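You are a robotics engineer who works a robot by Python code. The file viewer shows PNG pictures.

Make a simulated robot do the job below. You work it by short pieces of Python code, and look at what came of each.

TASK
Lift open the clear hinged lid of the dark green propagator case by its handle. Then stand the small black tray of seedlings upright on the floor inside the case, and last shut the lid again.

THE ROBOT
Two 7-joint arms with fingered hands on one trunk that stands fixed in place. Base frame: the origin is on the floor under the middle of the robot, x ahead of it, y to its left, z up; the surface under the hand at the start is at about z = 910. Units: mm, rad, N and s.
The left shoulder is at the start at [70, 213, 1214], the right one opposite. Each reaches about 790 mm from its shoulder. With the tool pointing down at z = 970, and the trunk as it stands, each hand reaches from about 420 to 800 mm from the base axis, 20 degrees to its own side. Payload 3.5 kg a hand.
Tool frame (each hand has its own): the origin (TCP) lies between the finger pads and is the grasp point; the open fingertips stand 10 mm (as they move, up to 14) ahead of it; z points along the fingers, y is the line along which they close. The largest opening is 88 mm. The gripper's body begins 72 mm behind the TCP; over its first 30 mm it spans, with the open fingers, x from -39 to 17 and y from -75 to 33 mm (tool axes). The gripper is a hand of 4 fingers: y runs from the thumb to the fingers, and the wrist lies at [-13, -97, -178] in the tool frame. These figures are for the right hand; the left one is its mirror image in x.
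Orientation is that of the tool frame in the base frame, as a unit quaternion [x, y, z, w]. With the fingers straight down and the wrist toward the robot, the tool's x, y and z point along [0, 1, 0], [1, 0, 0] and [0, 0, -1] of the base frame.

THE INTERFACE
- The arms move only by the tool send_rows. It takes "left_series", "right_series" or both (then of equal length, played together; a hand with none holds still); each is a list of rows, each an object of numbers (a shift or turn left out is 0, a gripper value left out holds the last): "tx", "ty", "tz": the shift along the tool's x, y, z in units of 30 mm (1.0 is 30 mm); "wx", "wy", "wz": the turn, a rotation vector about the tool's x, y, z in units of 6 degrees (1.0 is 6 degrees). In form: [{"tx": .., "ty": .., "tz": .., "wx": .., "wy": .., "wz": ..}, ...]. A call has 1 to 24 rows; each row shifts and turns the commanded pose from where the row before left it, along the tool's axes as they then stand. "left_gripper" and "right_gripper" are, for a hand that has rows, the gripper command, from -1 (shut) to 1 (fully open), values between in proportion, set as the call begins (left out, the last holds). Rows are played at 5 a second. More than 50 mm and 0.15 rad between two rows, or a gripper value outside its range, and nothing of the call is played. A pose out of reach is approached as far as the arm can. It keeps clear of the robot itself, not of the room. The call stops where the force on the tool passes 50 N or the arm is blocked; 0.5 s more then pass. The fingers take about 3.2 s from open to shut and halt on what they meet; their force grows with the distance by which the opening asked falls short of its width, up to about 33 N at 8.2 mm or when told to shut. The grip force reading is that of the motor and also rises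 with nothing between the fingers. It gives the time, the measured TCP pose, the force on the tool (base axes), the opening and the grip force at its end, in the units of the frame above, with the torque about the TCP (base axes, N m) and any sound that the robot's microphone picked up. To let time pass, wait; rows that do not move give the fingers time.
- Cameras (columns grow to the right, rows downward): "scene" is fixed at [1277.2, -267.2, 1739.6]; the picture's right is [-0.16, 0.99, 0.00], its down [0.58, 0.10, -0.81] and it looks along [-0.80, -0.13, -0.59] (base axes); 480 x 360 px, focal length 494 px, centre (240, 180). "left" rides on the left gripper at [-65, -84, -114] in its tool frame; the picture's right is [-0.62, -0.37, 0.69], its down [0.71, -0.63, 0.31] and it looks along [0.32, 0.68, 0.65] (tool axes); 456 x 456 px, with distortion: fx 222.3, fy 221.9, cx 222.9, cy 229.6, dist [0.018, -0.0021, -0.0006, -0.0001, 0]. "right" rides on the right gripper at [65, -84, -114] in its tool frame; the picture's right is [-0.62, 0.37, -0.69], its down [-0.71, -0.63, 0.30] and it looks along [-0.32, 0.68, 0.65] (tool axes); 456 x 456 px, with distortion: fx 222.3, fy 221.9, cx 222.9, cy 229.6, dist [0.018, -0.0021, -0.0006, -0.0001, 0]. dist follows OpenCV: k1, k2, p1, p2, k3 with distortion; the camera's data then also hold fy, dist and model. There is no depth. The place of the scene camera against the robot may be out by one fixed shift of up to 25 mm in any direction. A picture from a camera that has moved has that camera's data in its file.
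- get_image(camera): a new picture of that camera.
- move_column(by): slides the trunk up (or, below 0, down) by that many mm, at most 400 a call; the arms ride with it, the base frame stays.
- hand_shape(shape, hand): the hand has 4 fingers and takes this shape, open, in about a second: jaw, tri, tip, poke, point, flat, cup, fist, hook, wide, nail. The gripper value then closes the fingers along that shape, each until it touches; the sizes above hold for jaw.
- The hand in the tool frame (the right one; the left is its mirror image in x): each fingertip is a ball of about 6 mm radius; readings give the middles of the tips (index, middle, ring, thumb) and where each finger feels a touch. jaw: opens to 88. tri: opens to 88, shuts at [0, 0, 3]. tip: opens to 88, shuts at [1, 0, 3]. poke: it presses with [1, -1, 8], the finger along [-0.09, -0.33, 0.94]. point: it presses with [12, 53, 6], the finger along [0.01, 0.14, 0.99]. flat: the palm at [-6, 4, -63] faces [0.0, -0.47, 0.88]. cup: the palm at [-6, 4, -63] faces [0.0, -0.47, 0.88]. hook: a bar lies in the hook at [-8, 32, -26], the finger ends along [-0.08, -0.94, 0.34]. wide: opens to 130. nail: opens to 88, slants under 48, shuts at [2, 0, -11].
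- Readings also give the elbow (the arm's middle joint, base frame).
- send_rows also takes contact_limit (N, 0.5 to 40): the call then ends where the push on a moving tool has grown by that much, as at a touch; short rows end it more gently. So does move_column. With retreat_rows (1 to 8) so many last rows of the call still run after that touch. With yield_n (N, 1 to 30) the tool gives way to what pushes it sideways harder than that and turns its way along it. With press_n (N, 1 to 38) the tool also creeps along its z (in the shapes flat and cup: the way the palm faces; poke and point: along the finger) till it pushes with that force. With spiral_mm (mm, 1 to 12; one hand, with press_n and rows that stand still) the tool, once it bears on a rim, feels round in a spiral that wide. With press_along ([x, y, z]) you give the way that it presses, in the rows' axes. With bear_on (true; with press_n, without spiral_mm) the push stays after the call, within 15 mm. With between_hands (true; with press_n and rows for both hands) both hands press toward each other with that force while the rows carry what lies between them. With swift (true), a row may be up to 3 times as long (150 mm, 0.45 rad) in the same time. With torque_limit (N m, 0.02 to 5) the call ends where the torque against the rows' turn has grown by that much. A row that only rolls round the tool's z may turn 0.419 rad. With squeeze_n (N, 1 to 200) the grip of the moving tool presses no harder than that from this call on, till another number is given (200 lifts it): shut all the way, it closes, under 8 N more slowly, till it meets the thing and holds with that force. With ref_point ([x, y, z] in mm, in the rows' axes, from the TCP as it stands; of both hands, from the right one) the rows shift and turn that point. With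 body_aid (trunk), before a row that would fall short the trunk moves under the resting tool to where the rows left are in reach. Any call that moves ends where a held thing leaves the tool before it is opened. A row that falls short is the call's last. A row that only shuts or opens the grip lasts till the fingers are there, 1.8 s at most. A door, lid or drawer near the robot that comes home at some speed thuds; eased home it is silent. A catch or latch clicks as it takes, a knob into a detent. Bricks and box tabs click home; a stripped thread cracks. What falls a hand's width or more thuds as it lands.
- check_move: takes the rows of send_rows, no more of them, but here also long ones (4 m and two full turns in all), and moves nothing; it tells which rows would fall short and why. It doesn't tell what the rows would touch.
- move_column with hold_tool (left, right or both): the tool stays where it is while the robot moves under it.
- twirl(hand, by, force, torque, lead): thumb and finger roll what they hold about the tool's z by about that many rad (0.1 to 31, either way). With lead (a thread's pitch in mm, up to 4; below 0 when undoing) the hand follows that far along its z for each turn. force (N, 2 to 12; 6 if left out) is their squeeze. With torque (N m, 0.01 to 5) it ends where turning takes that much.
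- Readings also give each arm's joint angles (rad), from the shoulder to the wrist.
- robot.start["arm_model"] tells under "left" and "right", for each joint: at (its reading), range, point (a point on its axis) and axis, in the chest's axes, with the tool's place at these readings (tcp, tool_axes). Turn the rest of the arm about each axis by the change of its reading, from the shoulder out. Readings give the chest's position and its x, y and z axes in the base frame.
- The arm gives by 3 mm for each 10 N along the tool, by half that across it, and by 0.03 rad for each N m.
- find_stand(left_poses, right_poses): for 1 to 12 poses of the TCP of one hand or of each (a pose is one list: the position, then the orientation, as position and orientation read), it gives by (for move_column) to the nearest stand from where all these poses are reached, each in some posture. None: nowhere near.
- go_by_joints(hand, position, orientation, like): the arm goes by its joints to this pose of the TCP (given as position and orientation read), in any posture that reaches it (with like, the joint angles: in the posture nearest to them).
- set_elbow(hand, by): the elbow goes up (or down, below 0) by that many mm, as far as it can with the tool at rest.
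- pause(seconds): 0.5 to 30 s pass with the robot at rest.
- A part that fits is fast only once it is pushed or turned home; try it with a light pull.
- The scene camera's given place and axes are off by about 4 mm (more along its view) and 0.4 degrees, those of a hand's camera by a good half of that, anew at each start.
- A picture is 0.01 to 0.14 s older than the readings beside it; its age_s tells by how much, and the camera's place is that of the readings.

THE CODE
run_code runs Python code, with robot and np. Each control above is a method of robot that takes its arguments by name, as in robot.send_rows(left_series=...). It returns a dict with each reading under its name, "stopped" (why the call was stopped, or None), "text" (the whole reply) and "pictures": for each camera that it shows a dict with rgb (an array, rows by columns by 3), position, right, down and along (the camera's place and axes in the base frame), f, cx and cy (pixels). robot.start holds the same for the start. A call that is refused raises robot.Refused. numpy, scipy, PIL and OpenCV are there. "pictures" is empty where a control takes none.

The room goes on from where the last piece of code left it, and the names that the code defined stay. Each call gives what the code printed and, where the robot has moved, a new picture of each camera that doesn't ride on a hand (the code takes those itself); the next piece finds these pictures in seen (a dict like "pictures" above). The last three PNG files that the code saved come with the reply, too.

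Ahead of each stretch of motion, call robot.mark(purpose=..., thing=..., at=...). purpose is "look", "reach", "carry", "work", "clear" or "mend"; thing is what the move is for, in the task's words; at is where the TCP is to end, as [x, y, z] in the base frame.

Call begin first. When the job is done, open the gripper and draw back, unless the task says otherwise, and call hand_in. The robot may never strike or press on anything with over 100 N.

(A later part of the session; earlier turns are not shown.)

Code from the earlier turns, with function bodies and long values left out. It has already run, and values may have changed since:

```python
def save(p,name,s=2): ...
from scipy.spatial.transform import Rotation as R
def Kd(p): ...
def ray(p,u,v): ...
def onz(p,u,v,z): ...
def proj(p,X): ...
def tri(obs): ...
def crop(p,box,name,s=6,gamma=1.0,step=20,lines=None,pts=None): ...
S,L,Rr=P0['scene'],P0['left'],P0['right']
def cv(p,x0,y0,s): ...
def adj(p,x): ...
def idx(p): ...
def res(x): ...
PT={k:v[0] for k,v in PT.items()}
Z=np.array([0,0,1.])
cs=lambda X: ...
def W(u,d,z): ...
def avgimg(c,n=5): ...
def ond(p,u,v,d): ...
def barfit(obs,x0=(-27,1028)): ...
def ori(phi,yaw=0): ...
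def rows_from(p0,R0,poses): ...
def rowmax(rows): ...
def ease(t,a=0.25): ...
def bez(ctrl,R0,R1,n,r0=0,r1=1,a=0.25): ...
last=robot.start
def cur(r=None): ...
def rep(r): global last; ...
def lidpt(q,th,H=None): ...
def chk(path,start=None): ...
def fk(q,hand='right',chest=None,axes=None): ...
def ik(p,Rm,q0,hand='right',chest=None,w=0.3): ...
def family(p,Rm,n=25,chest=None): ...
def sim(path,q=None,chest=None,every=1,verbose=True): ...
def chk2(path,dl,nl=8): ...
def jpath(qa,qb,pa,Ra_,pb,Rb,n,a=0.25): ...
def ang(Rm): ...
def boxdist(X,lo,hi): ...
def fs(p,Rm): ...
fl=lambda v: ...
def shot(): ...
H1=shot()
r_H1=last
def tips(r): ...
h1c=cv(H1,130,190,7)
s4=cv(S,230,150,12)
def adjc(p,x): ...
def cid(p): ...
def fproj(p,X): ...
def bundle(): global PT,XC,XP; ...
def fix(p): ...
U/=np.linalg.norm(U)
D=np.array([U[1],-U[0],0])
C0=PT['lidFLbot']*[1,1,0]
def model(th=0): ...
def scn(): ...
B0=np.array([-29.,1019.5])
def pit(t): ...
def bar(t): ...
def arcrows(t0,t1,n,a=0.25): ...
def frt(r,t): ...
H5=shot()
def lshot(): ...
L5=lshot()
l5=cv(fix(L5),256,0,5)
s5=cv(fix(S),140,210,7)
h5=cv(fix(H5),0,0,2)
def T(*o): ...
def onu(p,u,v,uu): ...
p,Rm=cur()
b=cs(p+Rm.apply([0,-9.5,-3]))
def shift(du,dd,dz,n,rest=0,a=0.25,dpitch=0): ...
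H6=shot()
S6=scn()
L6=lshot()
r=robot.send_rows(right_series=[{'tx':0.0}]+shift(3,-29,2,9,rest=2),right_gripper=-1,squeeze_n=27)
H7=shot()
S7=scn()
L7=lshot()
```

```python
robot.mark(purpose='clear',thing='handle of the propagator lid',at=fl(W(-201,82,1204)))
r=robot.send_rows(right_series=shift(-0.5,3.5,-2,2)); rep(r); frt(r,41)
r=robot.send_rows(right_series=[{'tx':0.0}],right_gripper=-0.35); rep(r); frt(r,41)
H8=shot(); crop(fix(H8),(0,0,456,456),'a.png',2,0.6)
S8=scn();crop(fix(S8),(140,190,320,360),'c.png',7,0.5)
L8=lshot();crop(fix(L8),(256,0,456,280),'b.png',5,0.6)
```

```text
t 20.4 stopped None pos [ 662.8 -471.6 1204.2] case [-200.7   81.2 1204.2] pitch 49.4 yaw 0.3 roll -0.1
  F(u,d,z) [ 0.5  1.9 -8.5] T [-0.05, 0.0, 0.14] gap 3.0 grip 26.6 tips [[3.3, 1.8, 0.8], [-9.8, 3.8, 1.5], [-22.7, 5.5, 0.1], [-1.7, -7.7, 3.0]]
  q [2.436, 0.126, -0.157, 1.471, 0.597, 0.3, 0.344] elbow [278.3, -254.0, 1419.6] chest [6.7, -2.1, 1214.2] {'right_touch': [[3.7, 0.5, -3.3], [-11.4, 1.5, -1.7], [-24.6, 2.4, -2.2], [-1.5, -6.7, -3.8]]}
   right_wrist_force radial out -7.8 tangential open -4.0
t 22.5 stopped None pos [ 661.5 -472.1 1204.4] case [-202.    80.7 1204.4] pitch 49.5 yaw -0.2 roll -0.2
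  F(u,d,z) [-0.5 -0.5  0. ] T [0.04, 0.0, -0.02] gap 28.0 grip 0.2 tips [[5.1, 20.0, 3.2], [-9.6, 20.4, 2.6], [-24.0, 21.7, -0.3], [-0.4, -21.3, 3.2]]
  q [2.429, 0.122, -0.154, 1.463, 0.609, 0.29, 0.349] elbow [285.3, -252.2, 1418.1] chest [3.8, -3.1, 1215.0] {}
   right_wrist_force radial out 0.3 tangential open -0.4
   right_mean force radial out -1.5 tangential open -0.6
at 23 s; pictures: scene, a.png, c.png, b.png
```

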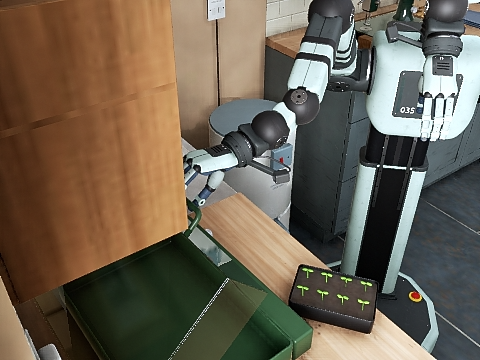

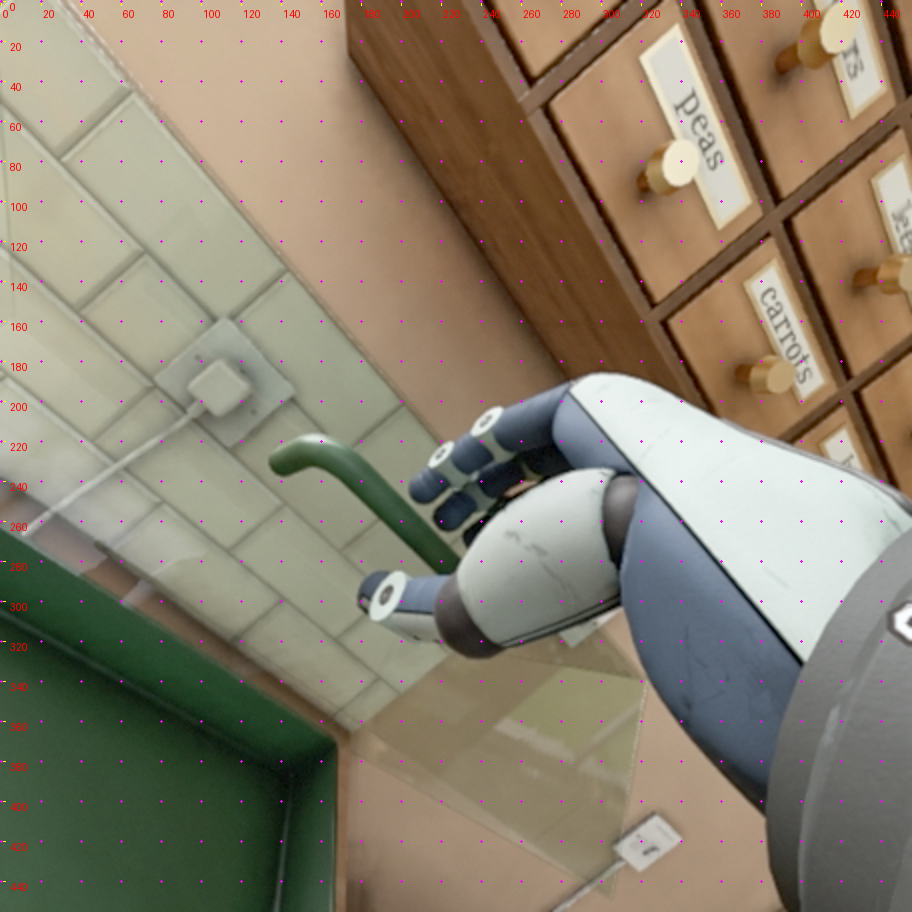

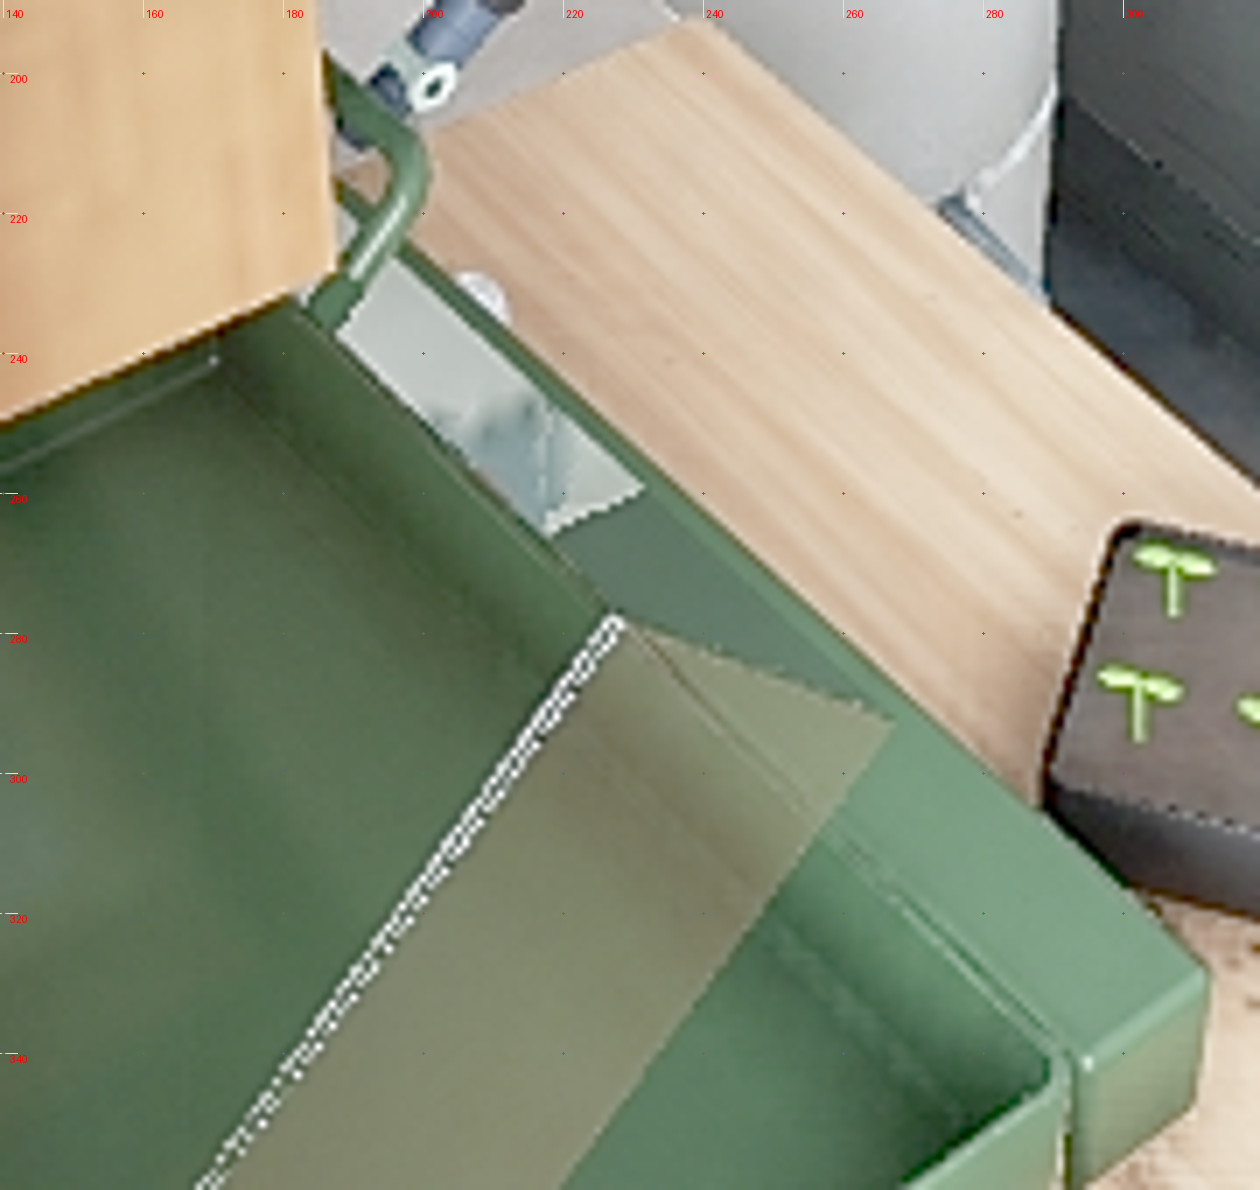

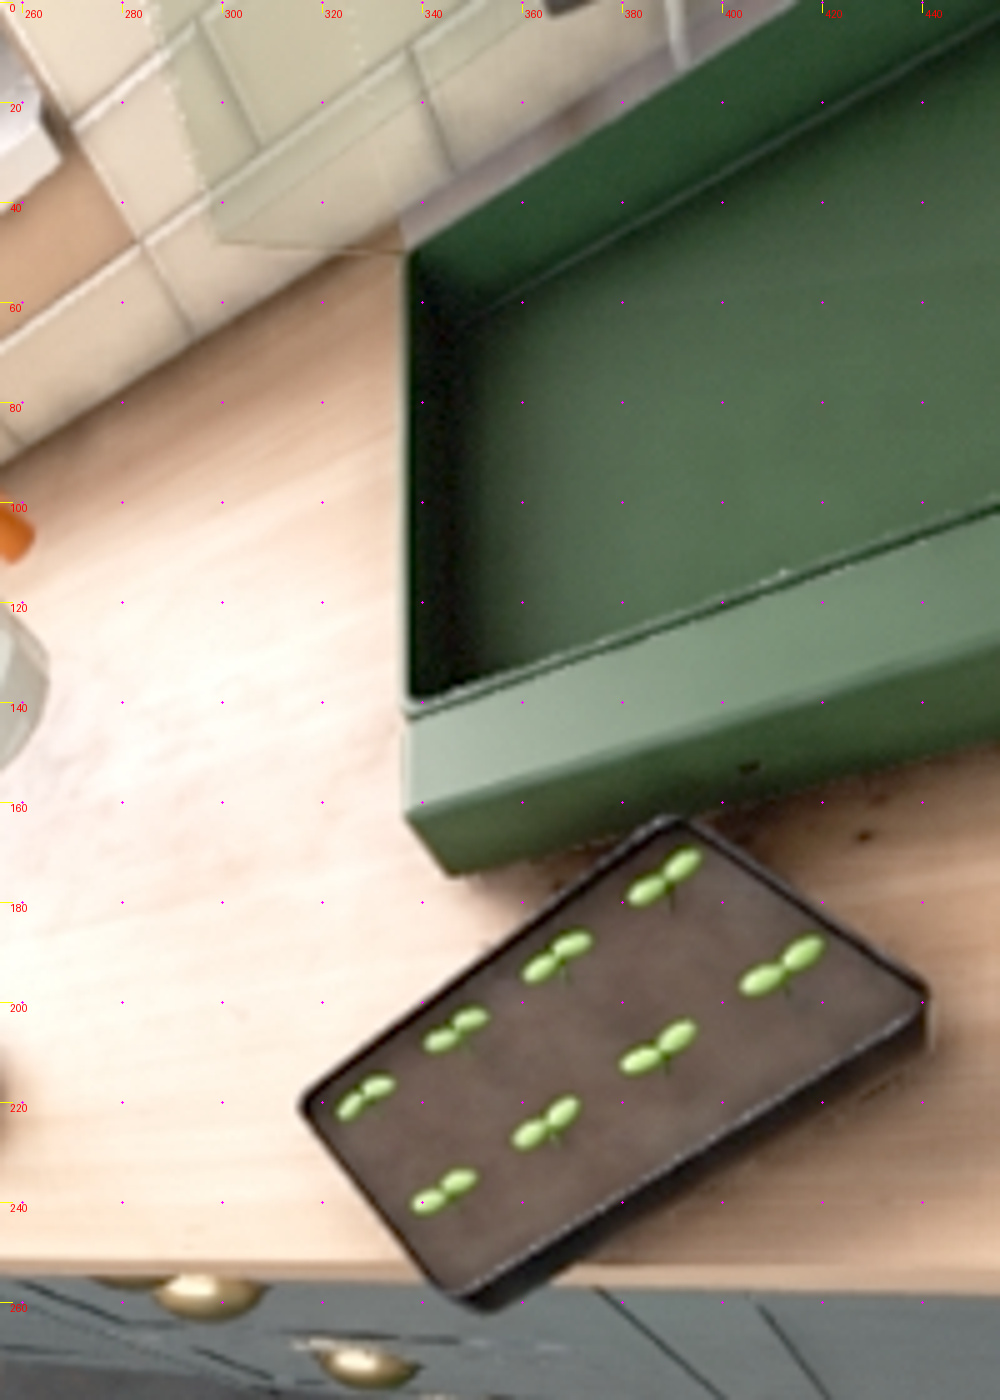

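```python
r_open=last
l8=cv(fix(L8),256,0,5); s8=cv(fix(S),140,190,7); h8=cv(fix(H8),0,0,2)
print('panelFLtop',T(l8(405,818),s8(1206,970)))
print('rimFL',T(l8(405,712),s8(1066,1058)))
print('baseBL',cs(onz(*l8(404,252),970)),'baseBR',cs(onz(*h8(338,741),970)))
print('panel edge',cs(onz(*s8(420,252),966)),cs(onz(*s8(1040,812),966)),cs(onz(*l8(995,637),966)))
print('floor FR',cs(onu(*s8(214,360),-418)),'floor back',cs(ond(*l8(700,185),262)))
print('lid FL top',cs(onu(*s8(620,618),-9)),'lid FL bot',cs(onu(*s8(895,718),-9)))
U0,D0,C00=U.copy(),D.copy(),C0.copy()
TC=np.mean([PT['seed%d'%i] for i in range(8)],0); tv=PT['seed3']+PT['seed7']-PT['seed0']-PT['seed4']; tv[2]=0; tv/=np.linalg.norm(tv); tw=np.array([tv[1],-tv[0],0])
print(TC,tv)
tf=lambda X:np.round([(X-TC)@tv,(X-TC)@tw,X[2]],1)
for k in PT:
    if k.startswith('tray'): print(k,tf(PT[k]))
def traym(a,b,z,C=None,v=None):
    C=TC if C is None else C; v=tv if v is None else v; w=np.array([v[1],-v[0],0]); return [C*[1,1,0]+i*a*v+j*b*w+z*Z for i,j in((1,1),(1,-1),(-1,-1),(-1,1),(1,1))]
TM=[traym(83,53,948),traym(83,53,910.5)]
crop(fix(S),(270,250,400,350),'a.png',9,0.6,lines=TM)
crop(fix(L),(300,150,456,280),'b.png',7,0.6,lines=TM)
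crop(fix(Rr),(0,80,130,210),'c.png',8,0.6,lines=TM)
```

```text
panelFLtop (array([ -7.3, -64.5, 967.8]), [[0.3, -0.3], [0.4, 0.2]])
rimFL (array([ -5.8, -14.6, 971.5]), [[0.3, -0.3], [0.4, 0.2]])
baseBL [ 10.5 257.6 970. ] baseBR [-403.9  278.7  970. ]
panel edge [-373.8  -45.6  966. ] [-74.9 -63.1 966. ] [-176.   -53.6  966. ]
floor FR [-418.    12.4  914.8] floor back [-97.7 262.  917.8]
lid FL top [  -9.   118.9 1216.8] lid FL bot [  -9.    46.7 1139.5]
[ 583.36033225 -192.7287344   966.51995695] [0.14220113 0.98983778 0.        ]
trayNR [-80.6 -52.5 948.3]
trayFR [-80.7  51.7 948.1]
trayFL [ 83.7  51.6 947.8]
trayNL [ 83.9 -52.2 947.9]
at 23 s; pictures: a.png, b.png, c.png
```

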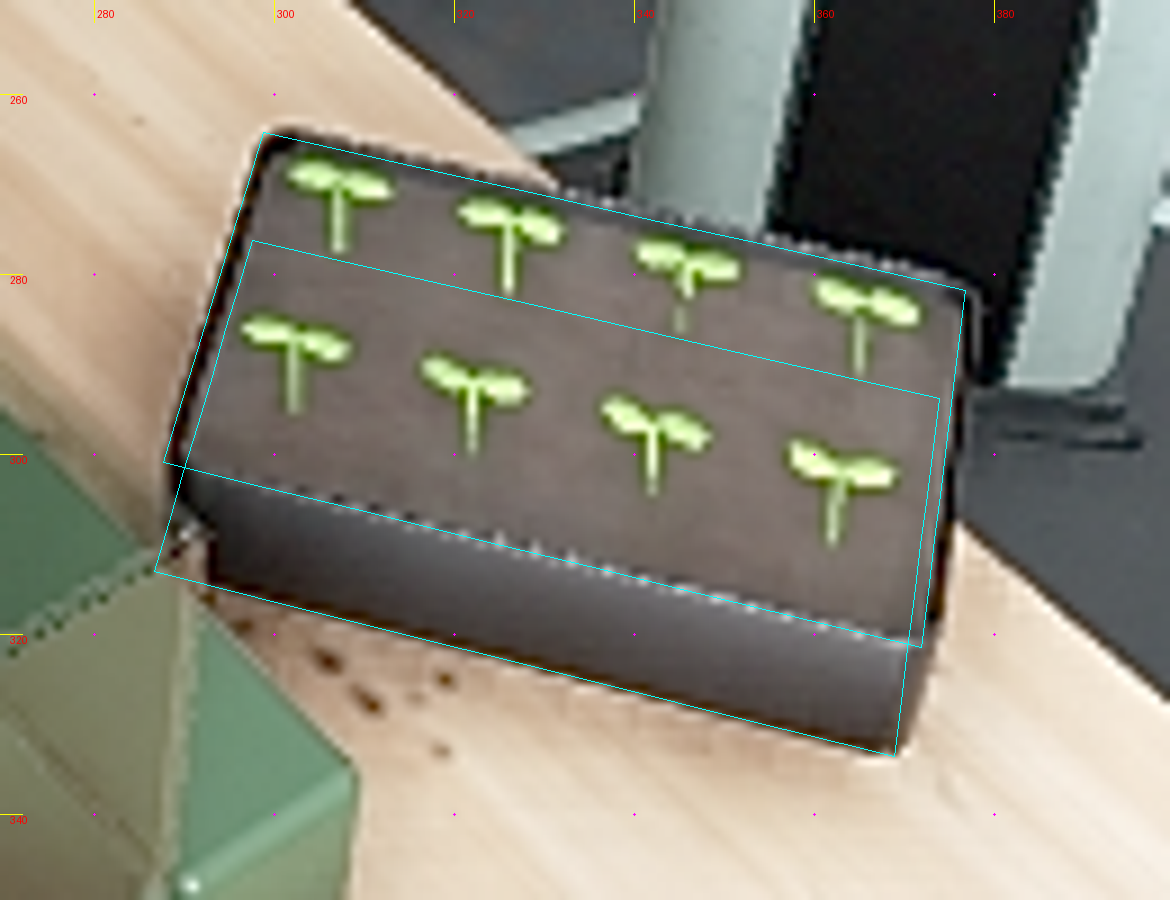

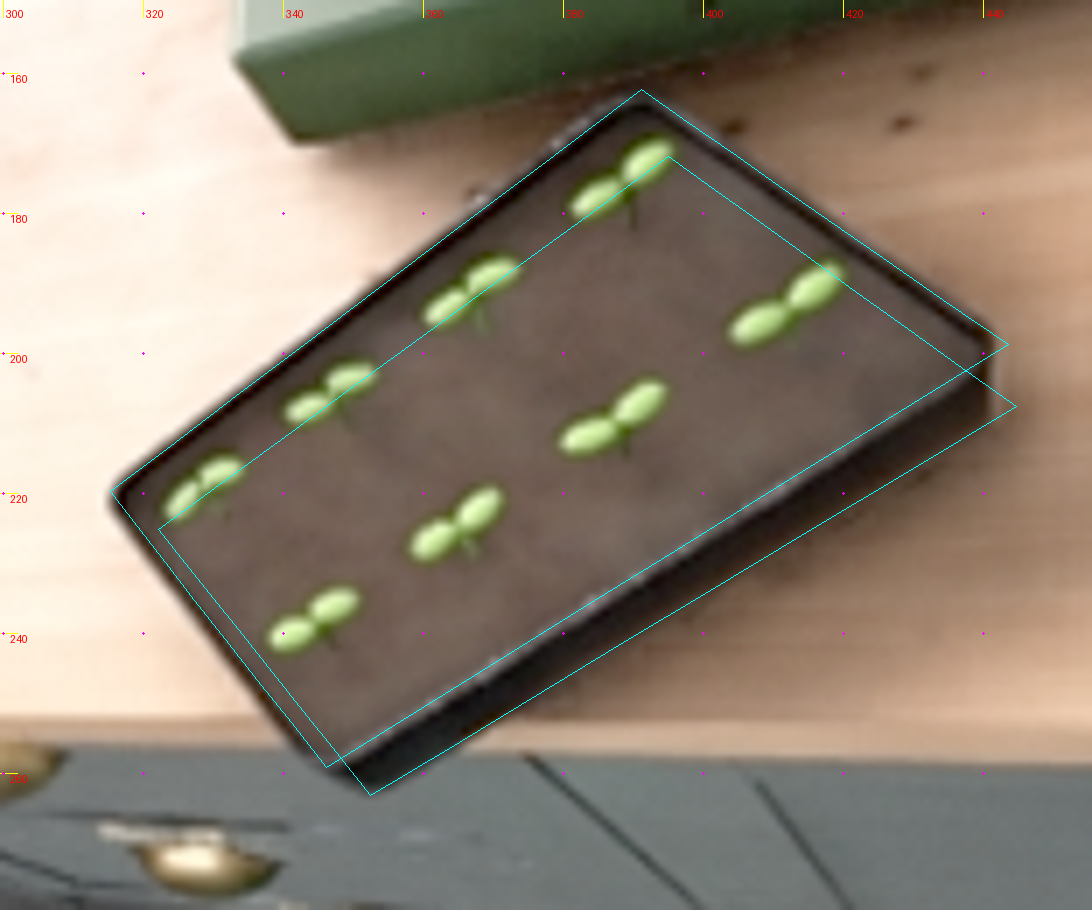

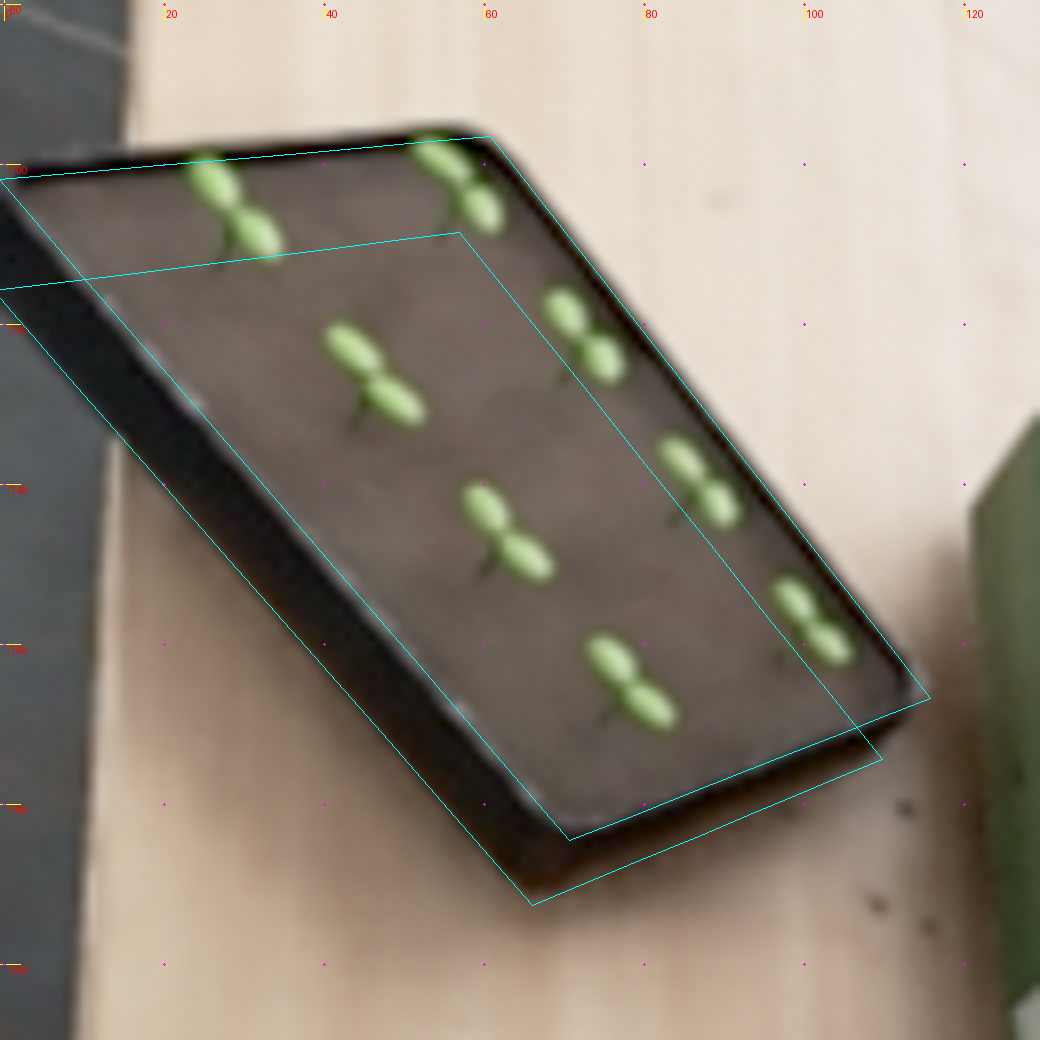

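```python
U,D,C0=U0.copy(),D0.copy(),C00.copy()
Cn=W(-5.8,-14.3,0); a_=np.radians(3.0)
U=np.cos(a_)*U0-np.sin(a_)*D0; D=np.array([U[1],-U[0],0]); C0=Cn
TCc=TC*[1,1,0]+1.7*tv; TY=np.degrees(np.arctan2(-tv@D,tv@U)); print(TY,cs(TCc))
p0,R0=cur(); print(cs(p0),ang(R0),'bar',cs(p0+R0.apply([0,-2.5,-5.5])),lidpt(B0,41))
Rt=ori(87,TY); hover=TCc+3*tv+[0,0,1000]
path=bez([p0,p0-55*R0.apply([0,0,1]),W(-130,-90,1215),hover+[0,0,85],hover],R0,Rt,20,r0=0.15,r1=0.95)
barp=lidpt(B0,41)
for i,(p,Rm) in enumerate(path[:12]):
    g=min(50,20+14*0.2*(i+1))
    f=cs(p+Rm.apply([0,g,3]));t=cs(p+Rm.apply([0,-g,3]))
    print(cs(p),ang(Rm),'finger-bar %.0f thumb-bar %.0f'%(np.linalg.norm(f[1:]-barp),np.linalg.norm(t[1:]-barp)))
gp=hover*[1,1,0]+[0,0,916]
rest=[(gp,Rt),(gp+[0,0,80],Rt),(W(-205,88,992),ori(87)),(W(-205,88,920),ori(87))]
print(rowmax(rows_from(p0,R0,path)),chk(path+rest))
crop(fix(S8),(40,170,340,360),'c.png',4,0.5,lines=model(41))
```

```text
34.066896345845585 [ -45.2 -162.1    0. ]
[-200.9   84.6 1204.4] [49.5 -3.2 -0.2] bar [-200.6   79.1 1207. ] [  77.30733829 1204.83189195]
[-200.9   83.6 1205.5] [49.5 -3.2 -0.2] finger-bar 29 thumb-bar 19
[-200.4   80.3 1208.5] [49.5 -3.2 -0.2] finger-bar 30 thumb-bar 21
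[-199.    73.9 1212.8] [49.5 -3.2 -0.2] finger-bar 31 thumb-bar 26
[-195.7   63.1 1217.2] [49.9 -2.8 -0.3] finger-bar 32 thumb-bar 38
[-189.3   46.6 1219.8] [51.  -1.7 -0.6] finger-bar 34 thumb-bar 56
[-179.8   25.6 1218.8] [52.9  0.2 -1.2] finger-bar 40 thumb-bar 80
[-168.     2.9 1213.7] [55.6  2.9 -1.8] finger-bar 49 thumb-bar 107
[-154.6  -20.7 1204.8] [58.7  6.  -2.4] finger-bar 64 thumb-bar 135
[-139.8  -44.4 1192.2] [61.9  9.1 -2.9] finger-bar 81 thumb-bar 164
[-124.4  -67.4 1176.2] [65.1 12.3 -3.1] finger-bar 102 thumb-bar 193
[-108.7  -89.1 1157.2] [68.3 15.4 -3.2] finger-bar 125 thumb-bar 221
[ -93.3 -108.8 1135.7] [71.4 18.6 -3.1] finger-bar 151 thumb-bar 246
(np.float64(33.0), np.float64(0.076)) every row is in reach
at 23 s; pictures: scene, c.png
```

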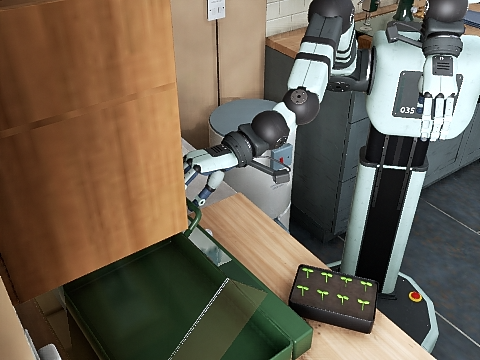

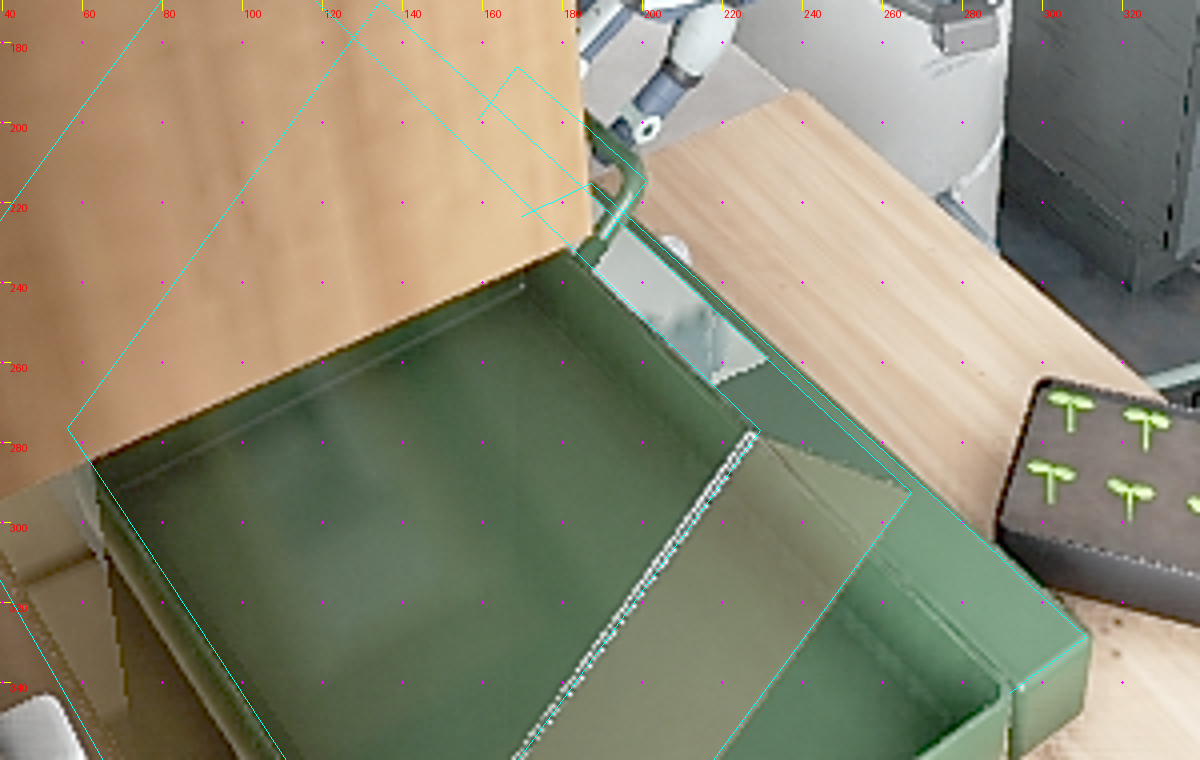

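```python
robot.mark(purpose='reach',thing='small black tray of seedlings',at=fl(gp))
r=robot.send_rows(right_series=rows_from(p0,R0,path),right_gripper=1); rep(r)
r=robot.hand_shape(shape='wide',hand='right'); rep(r)
TM=[traym(84,53,948,TCc),traym(84,53,910.5,TCc)]
H9=shot(); crop(fix(H9),(0,0,456,456),'a.png',3,0.6,lines=TM,pts=tips(r))
S9=scn();crop(fix(S9),(240,130,420,360),'c.png',5,0.7,lines=TM,pts=tips(r))
L9=lshot();crop(fix(L9),(256,80,456,330),'b.png',4,0.6,lines=TM,pts=tips(r))
```

```text
t 26.9 stopped None pos [ 582.9 -188.  1003.3] case [ -43.4 -164.6 1003.3] pitch 87.0 yaw 34.1 roll 0.1
  F(u,d,z) [-0.6  0.2 -0.2] T [-0.02, 0.0, -0.04] gap 81.4 grip 0.0 tips [[5.3, 49.8, 2.0], [-9.6, 50.2, 4.1], [-22.2, 50.4, -0.1], [-0.8, -50.1, 0.1]]
  q [2.374, 0.03, 0.176, 1.819, 0.272, 0.134, 0.136] elbow [296.8, -218.1, 1407.7] chest [4.1, -1.0, 1214.8] {}
t 28.0 stopped None pos [ 582.9 -188.  1003.6] case [ -43.4 -164.6 1003.6] pitch 87.0 yaw 34.1 roll 0.1
  F(u,d,z) [-0.  -0.8  0.5] T [0.02, -0.05, -0.01] gap 129.5 grip 0.0 tips [[4.4, 70.5, -11.7], [-9.1, 70.9, -10.7], [-23.0, 67.0, -10.8], [-0.7, -71.4, -12.3]]
  q [2.374, 0.03, 0.176, 1.819, 0.274, 0.134, 0.136] elbow [296.8, -218.1, 1407.7] chest [4.0, -1.0, 1214.8] {}
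at 28 s; pictures: scene, a.png, c.png, b.png
```

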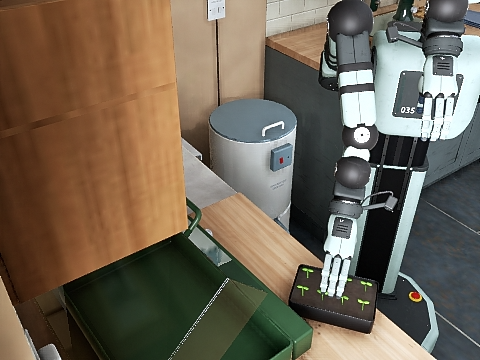

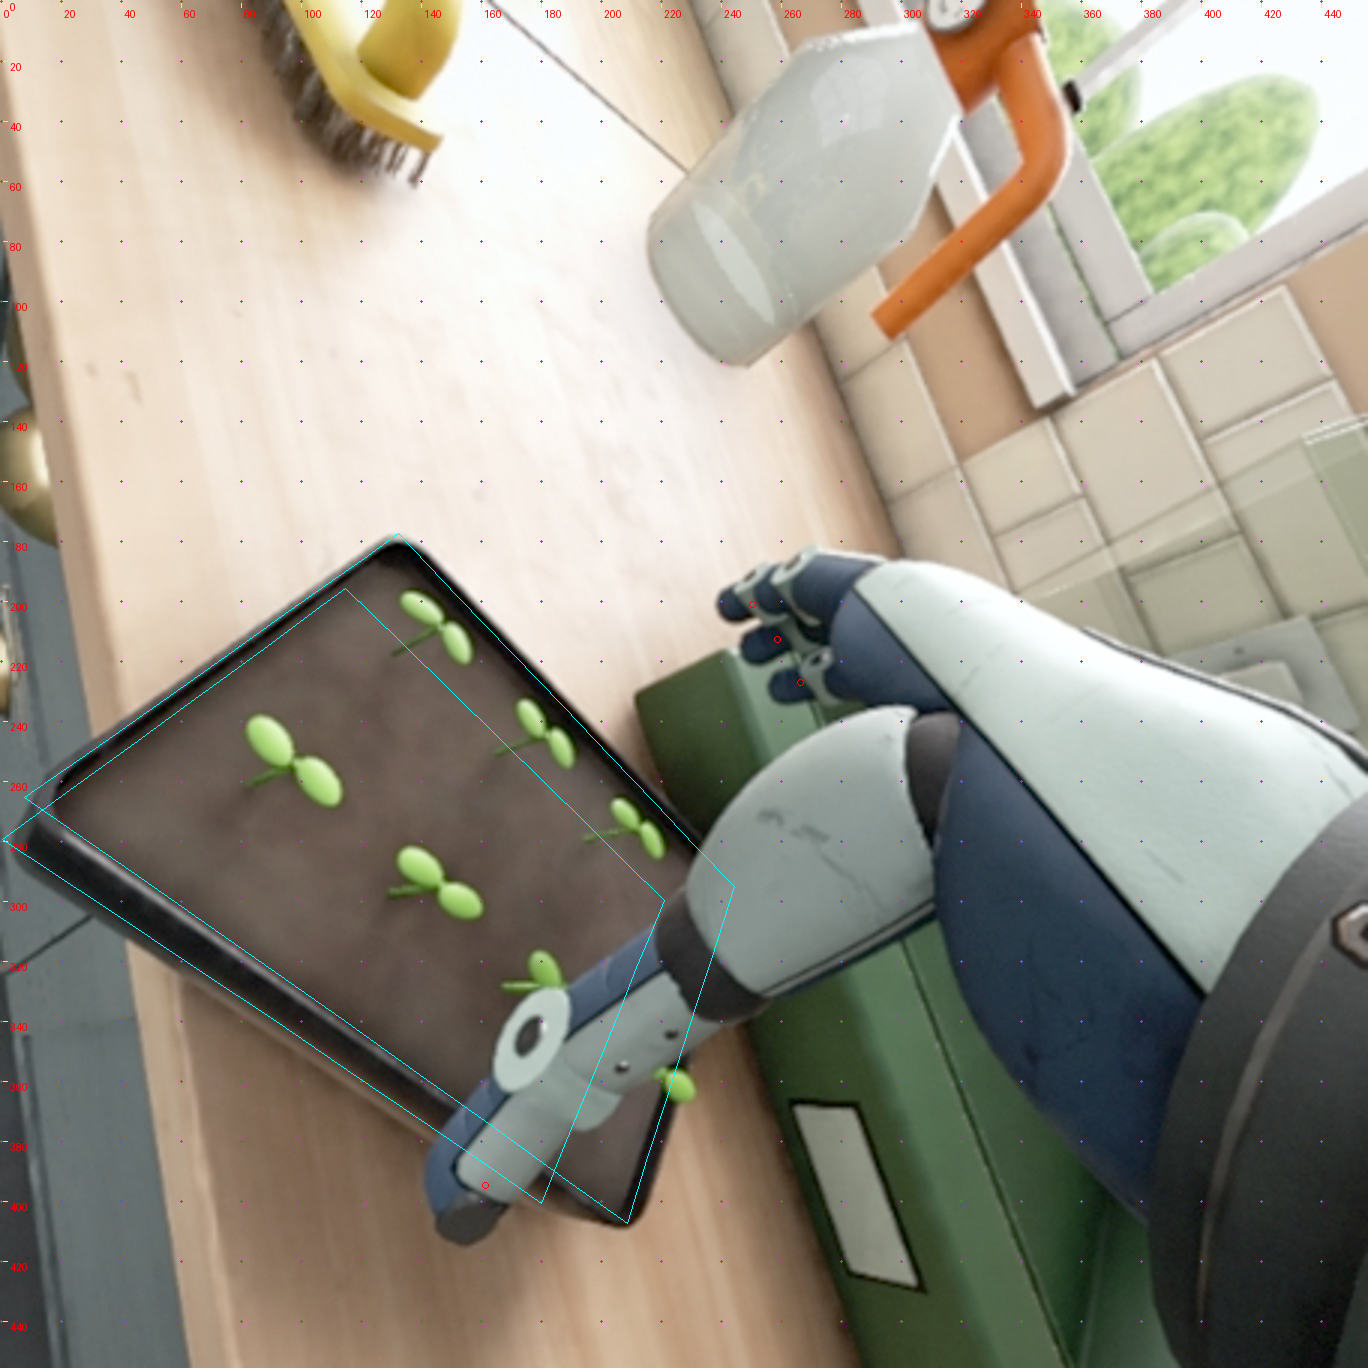

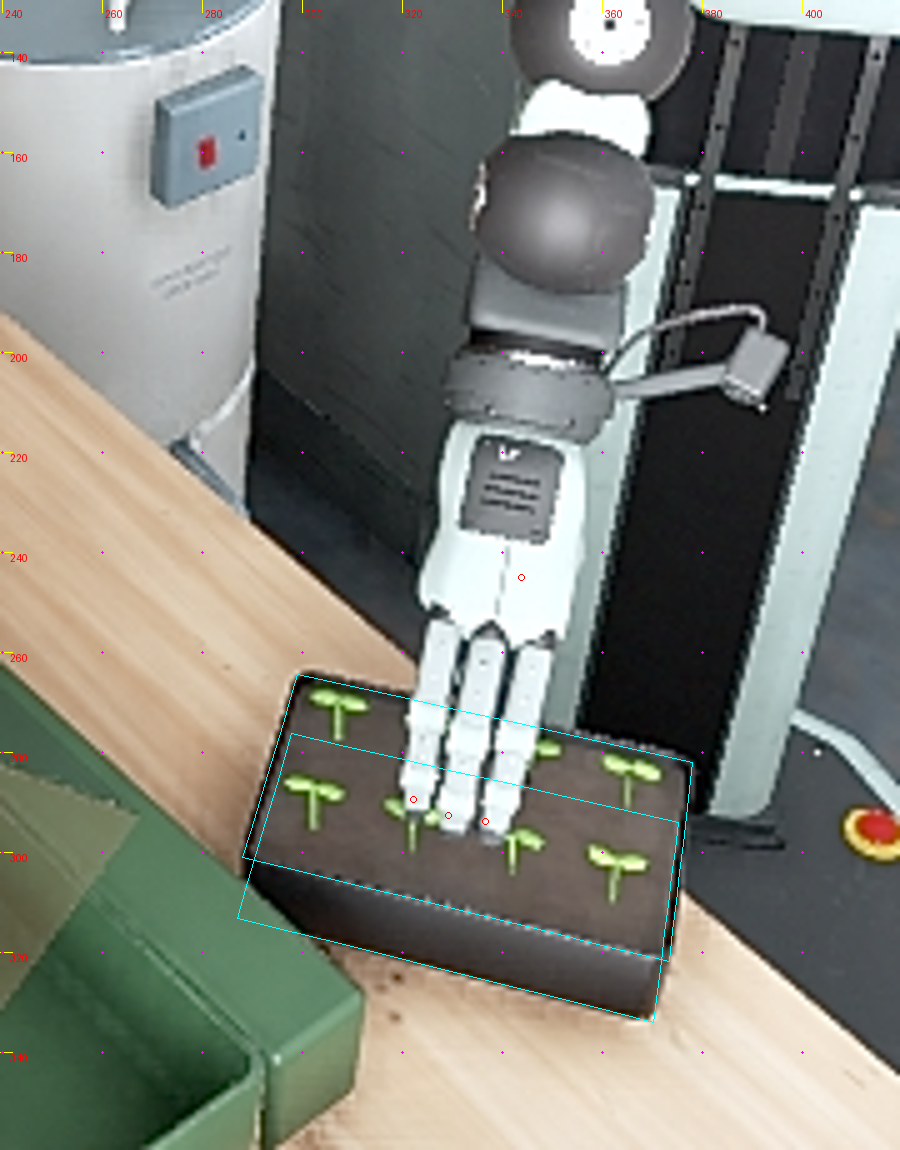

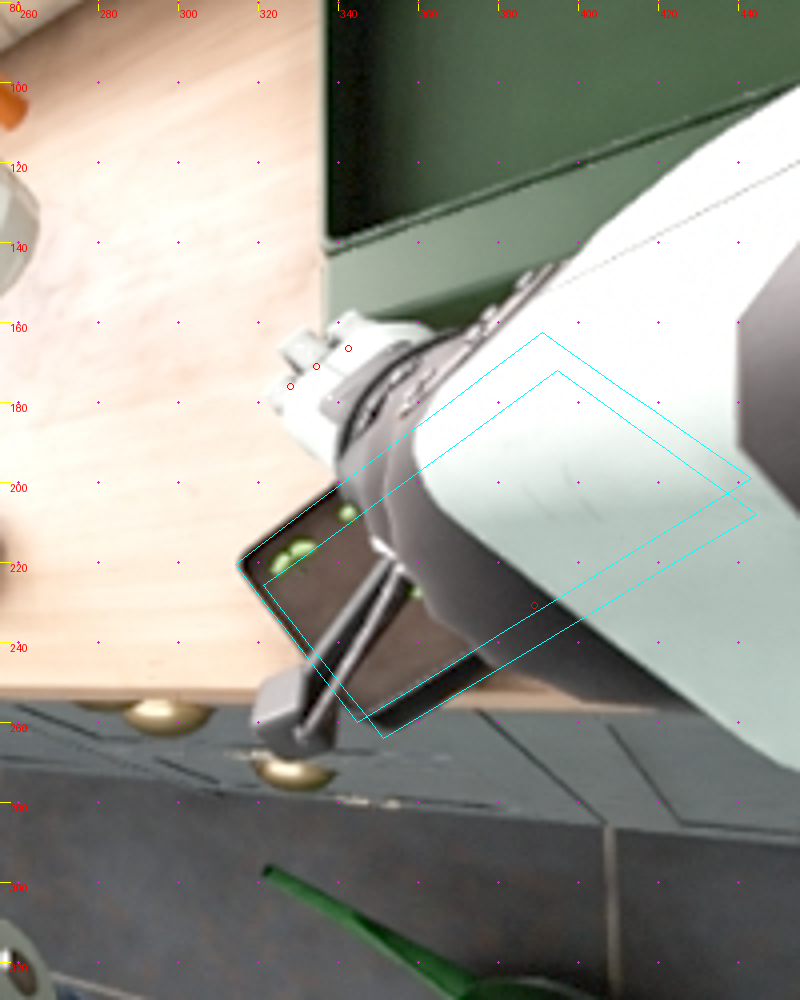

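```python
def toolx(P,r,u,v,x):
    p,Rm=cur(r); o,d=ray(fix(P),u,v); o=Rm.inv().apply(o-p); d=Rm.inv().apply(d); return (o+d*(x-o[0])/d[0]).round(1)
r_H9=last
h9=cv(H9,0,0,3)
print('wide: idx tip',toolx(H9,r_H9,*h9(735,604)[1:],5),'DIP',toolx(H9,r_H9,*h9(753,575)[1:],13),'PIP',toolx(H9,r_H9,*h9(795,565)[1:],14))
print('wide: th tip',toolx(H9,r_H9,*h9(468,1200)[1:],0),'IP',toolx(H9,r_H9,*h9(532,1036)[1:],8),'MCP',toolx(H9,r_H9,*h9(715,960)[1:],1))
print('jaw: idx tip',toolx(H1,r_H1,*h1c(678,210)[1:],5),'DIP',toolx(H1,r_H1,*h1c(707,153)[1:],13),'PIP',toolx(H1,r_H1,*h1c(820,110)[1:],14))
print('jaw: th tip',toolx(H1,r_H1,*h1c(235,1105)[1:],0),'IP',toolx(H1,r_H1,*h1c(338,938)[1:],8),'MCP',toolx(H1,r_H1,*h1c(700,850)[1:],1))
for k,q in (('near',(200,905)),('near',(400,1075)),('far',(500,630)),('far',(650,790)),('left',(200,668))): print(k,tf(onz(fix(H9),*h9(*q)[1:],948)))
print(tf(onz(fix(H9),*h9(200,975)[1:],911)))
for q in ((293,765),(440,884),(440,627),(546,733),(640,828)): print(tf(onz(fix(H9),*h9(*q)[1:],966.5)))
```

```text
wide: idx tip [ 5.  75.5 -3.5] DIP [ 13.   67.6 -19.2] PIP [ 14.   56.5 -37. ]
wide: th tip [ -0.  -73.7 -11.1] IP [  8.  -55.1 -19.4] MCP [  1.  -39.4 -42.8]
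jaw: idx tip [ 5.  51.   3.8] DIP [ 13.   43.1 -11.7] PIP [ 14.   37.4 -30.7]
jaw: th tip [  0.  -54.1   0.4] IP [  8.  -46.2 -15.7] MCP [  1.  -36.3 -39.6]
near [ 51.3 -51.  948. ]
near [ -4.9 -55.2 948. ]
far [ 45.6  56.  948. ]
far [-30.2  55.5 948. ]
left [ 86.8 -15.  948. ]
[ 36.2 -53.8 911. ]
[ 59.7 -26.3 966.5]
[ 19.3 -25.6 966.5]
[ 59.7  25.2 966.5]
[ 19.6  25.6 966.5]
[-21.9  25.8 966.5]
at 28 s; pictures: none, as the robot has not moved
```

```python
p,Rm=cur(r_H1)
J={}
for k,a,b in (('idx tip',(298,595),(678,210)),('DIP',(382,566),(707,153)),('PIP',(484,479),(820,110)),('th tip',(620,728),(235,1105)),('IP',(689,667),(338,938)),('MCP',(725,505),(700,850))):
    X,e=tri([(fix(S),*s4(*a)[1:]),(fix(H1),*h1c(*b)[1:])]); J[k]=Rm.inv().apply(X-p); print(k,J[k].round(1),e)
for k,a in (('idx tip',(735,604)),('DIP',(753,575)),('PIP',(795,565)),('th tip',(468,1198)),('IP',(532,1036)),('MCP',(715,960))):
    print('wide',k,toolx(H9,r_H9,*h9(*a)[1:],J[k][0]))
# soil level from stems
for top,bot in (((440,627),(393,655)),((293,765),(247,785)),((440,884),(388,893)),((546,733),(495,754))):
    X=onz(fix(H9),*h9(*top)[1:],966.5); o,d=ray(fix(H9),*h9(*bot)[1:]); t=(X-o)[:2]@d[:2]/(d[:2]@d[:2]); print('soil',(o+t*d)[2].round(1))
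crop(avgimg('right',3),(120,170,300,430),'a.png',5,0.6)
```

```text
idx tip [ 5.9 48.5  1.5] [[0.0, 0.1], [0.3, 0.0]]
DIP [ 12.8  44.2 -10.3] [[-0.0, -0.2], [-0.6, 0.0]]
PIP [ 14.4  37.  -30.4] [[-0.0, -0.3], [-0.9, 0.1]]
th tip [ -0.7 -53.7   1.4] [[0.0, 0.1], [0.4, -0.0]]
IP [  8.5 -46.5 -15.5] [[-0.1, -0.2], [-1.1, -0.0]]
MCP [  2.9 -37.7 -41.9] [[0.0, 0.0], [0.1, 0.0]]
wide idx tip [ 5.9 73.1 -5.2]
wide DIP [ 12.8  68.3 -18.7]
wide PIP [ 14.4  55.4 -37.6]
wide th tip [ -0.7 -73.4  -9.7]
wide IP [  8.5 -55.3 -20.3]
wide MCP [  2.9 -40.7 -44.9]
soil 942.7
soil 943.0
soil 941.5
soil 941.4
at 28 s; pictures: a.png
```

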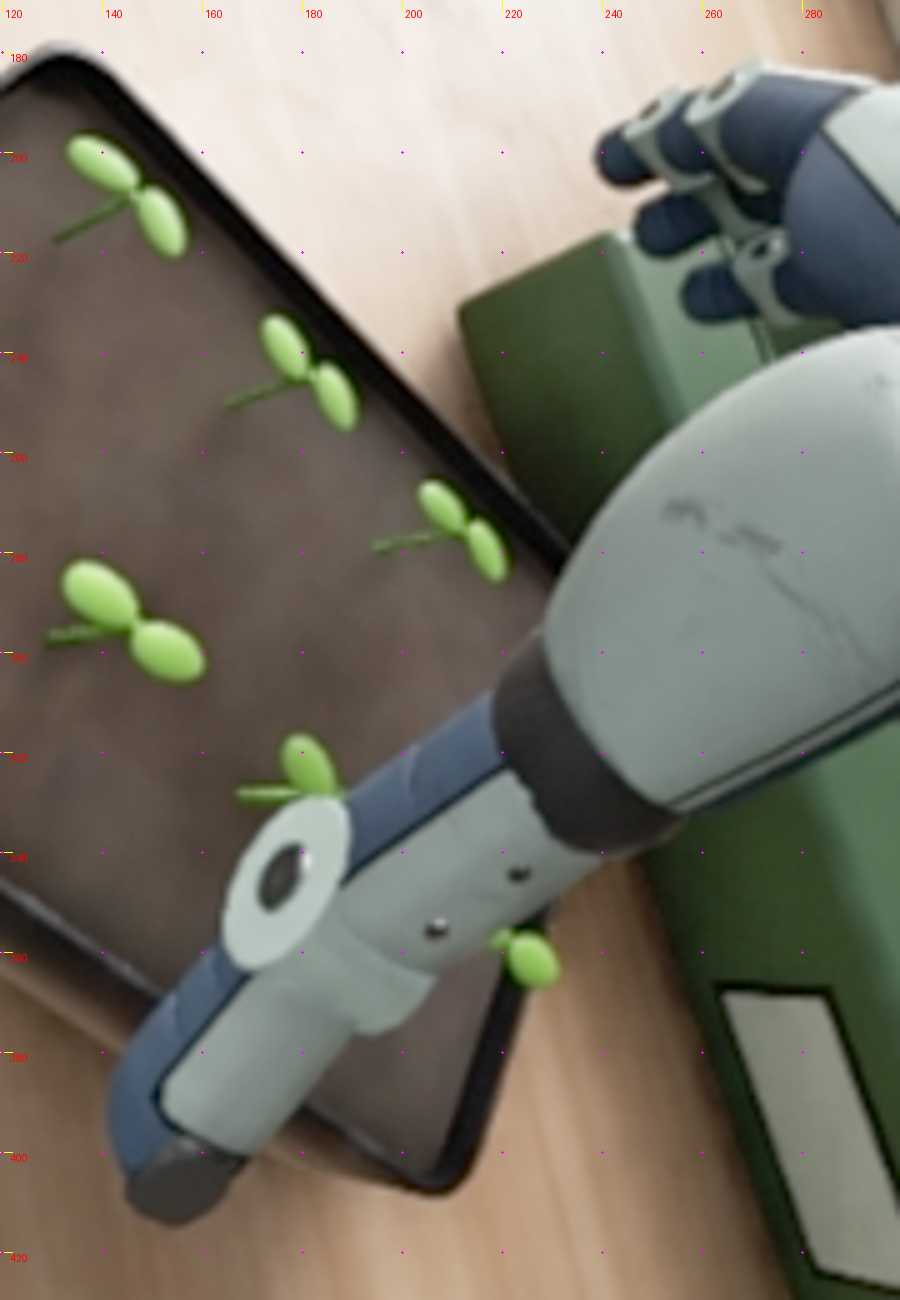

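```python
Rt=ori(90,TY); gp=TC*[1,1,0]+4*tv-2.5*tw+[0,0,938]
p0,R0=cur()
path=bez([p0,gp+[0,0,30],gp],R0,Rt,8,r1=0.7,a=0.4)
robot.mark(purpose='reach',thing='small black tray of seedlings',at=fl(gp))
r=robot.send_rows(right_series=rows_from(p0,R0,path)); rep(r); print(tf(cur()[0]),[tf(t) for t in tips(r)])
TM=[traym(85,54.5,948,TCc),traym(85,54,910.5,TCc)]
H10=shot(); crop(fix(H10),(0,60,400,456),'a.png',3,0.6,lines=TM,pts=tips(r))
S10=scn();crop(fix(S10),(270,220,400,350),'c.png',7,0.7,pts=tips(r))
```

```text
t 29.9 stopped None pos [ 583.5 -188.3  936. ] case [ -43.3 -164.   936. ] pitch 89.9 yaw 34.1 roll -0.4
  F(u,d,z) [0.1 0.7 0.2] T [-0.01, -0.03, -0.04] gap 129.7 grip 0.1 tips [[4.4, 70.5, -11.7], [-9.5, 72.0, -10.6], [-22.5, 71.3, -14.1], [0.0, -70.4, -12.8]]
  q [2.192, 0.017, 0.162, 1.733, 0.258, 0.182, 0.134] elbow [325.8, -214.6, 1362.4] chest [4.2, -1.1, 1214.8] {}
[  4.4  -0.5 936. ] [array([  8.9,  70. , 947.8]), array([ -5. ,  71.5, 946.8]), array([-18. ,  70.8, 950.4]), array([  4.5, -70.9, 948.7])]
at 30 s; pictures: scene, a.png, c.png
```

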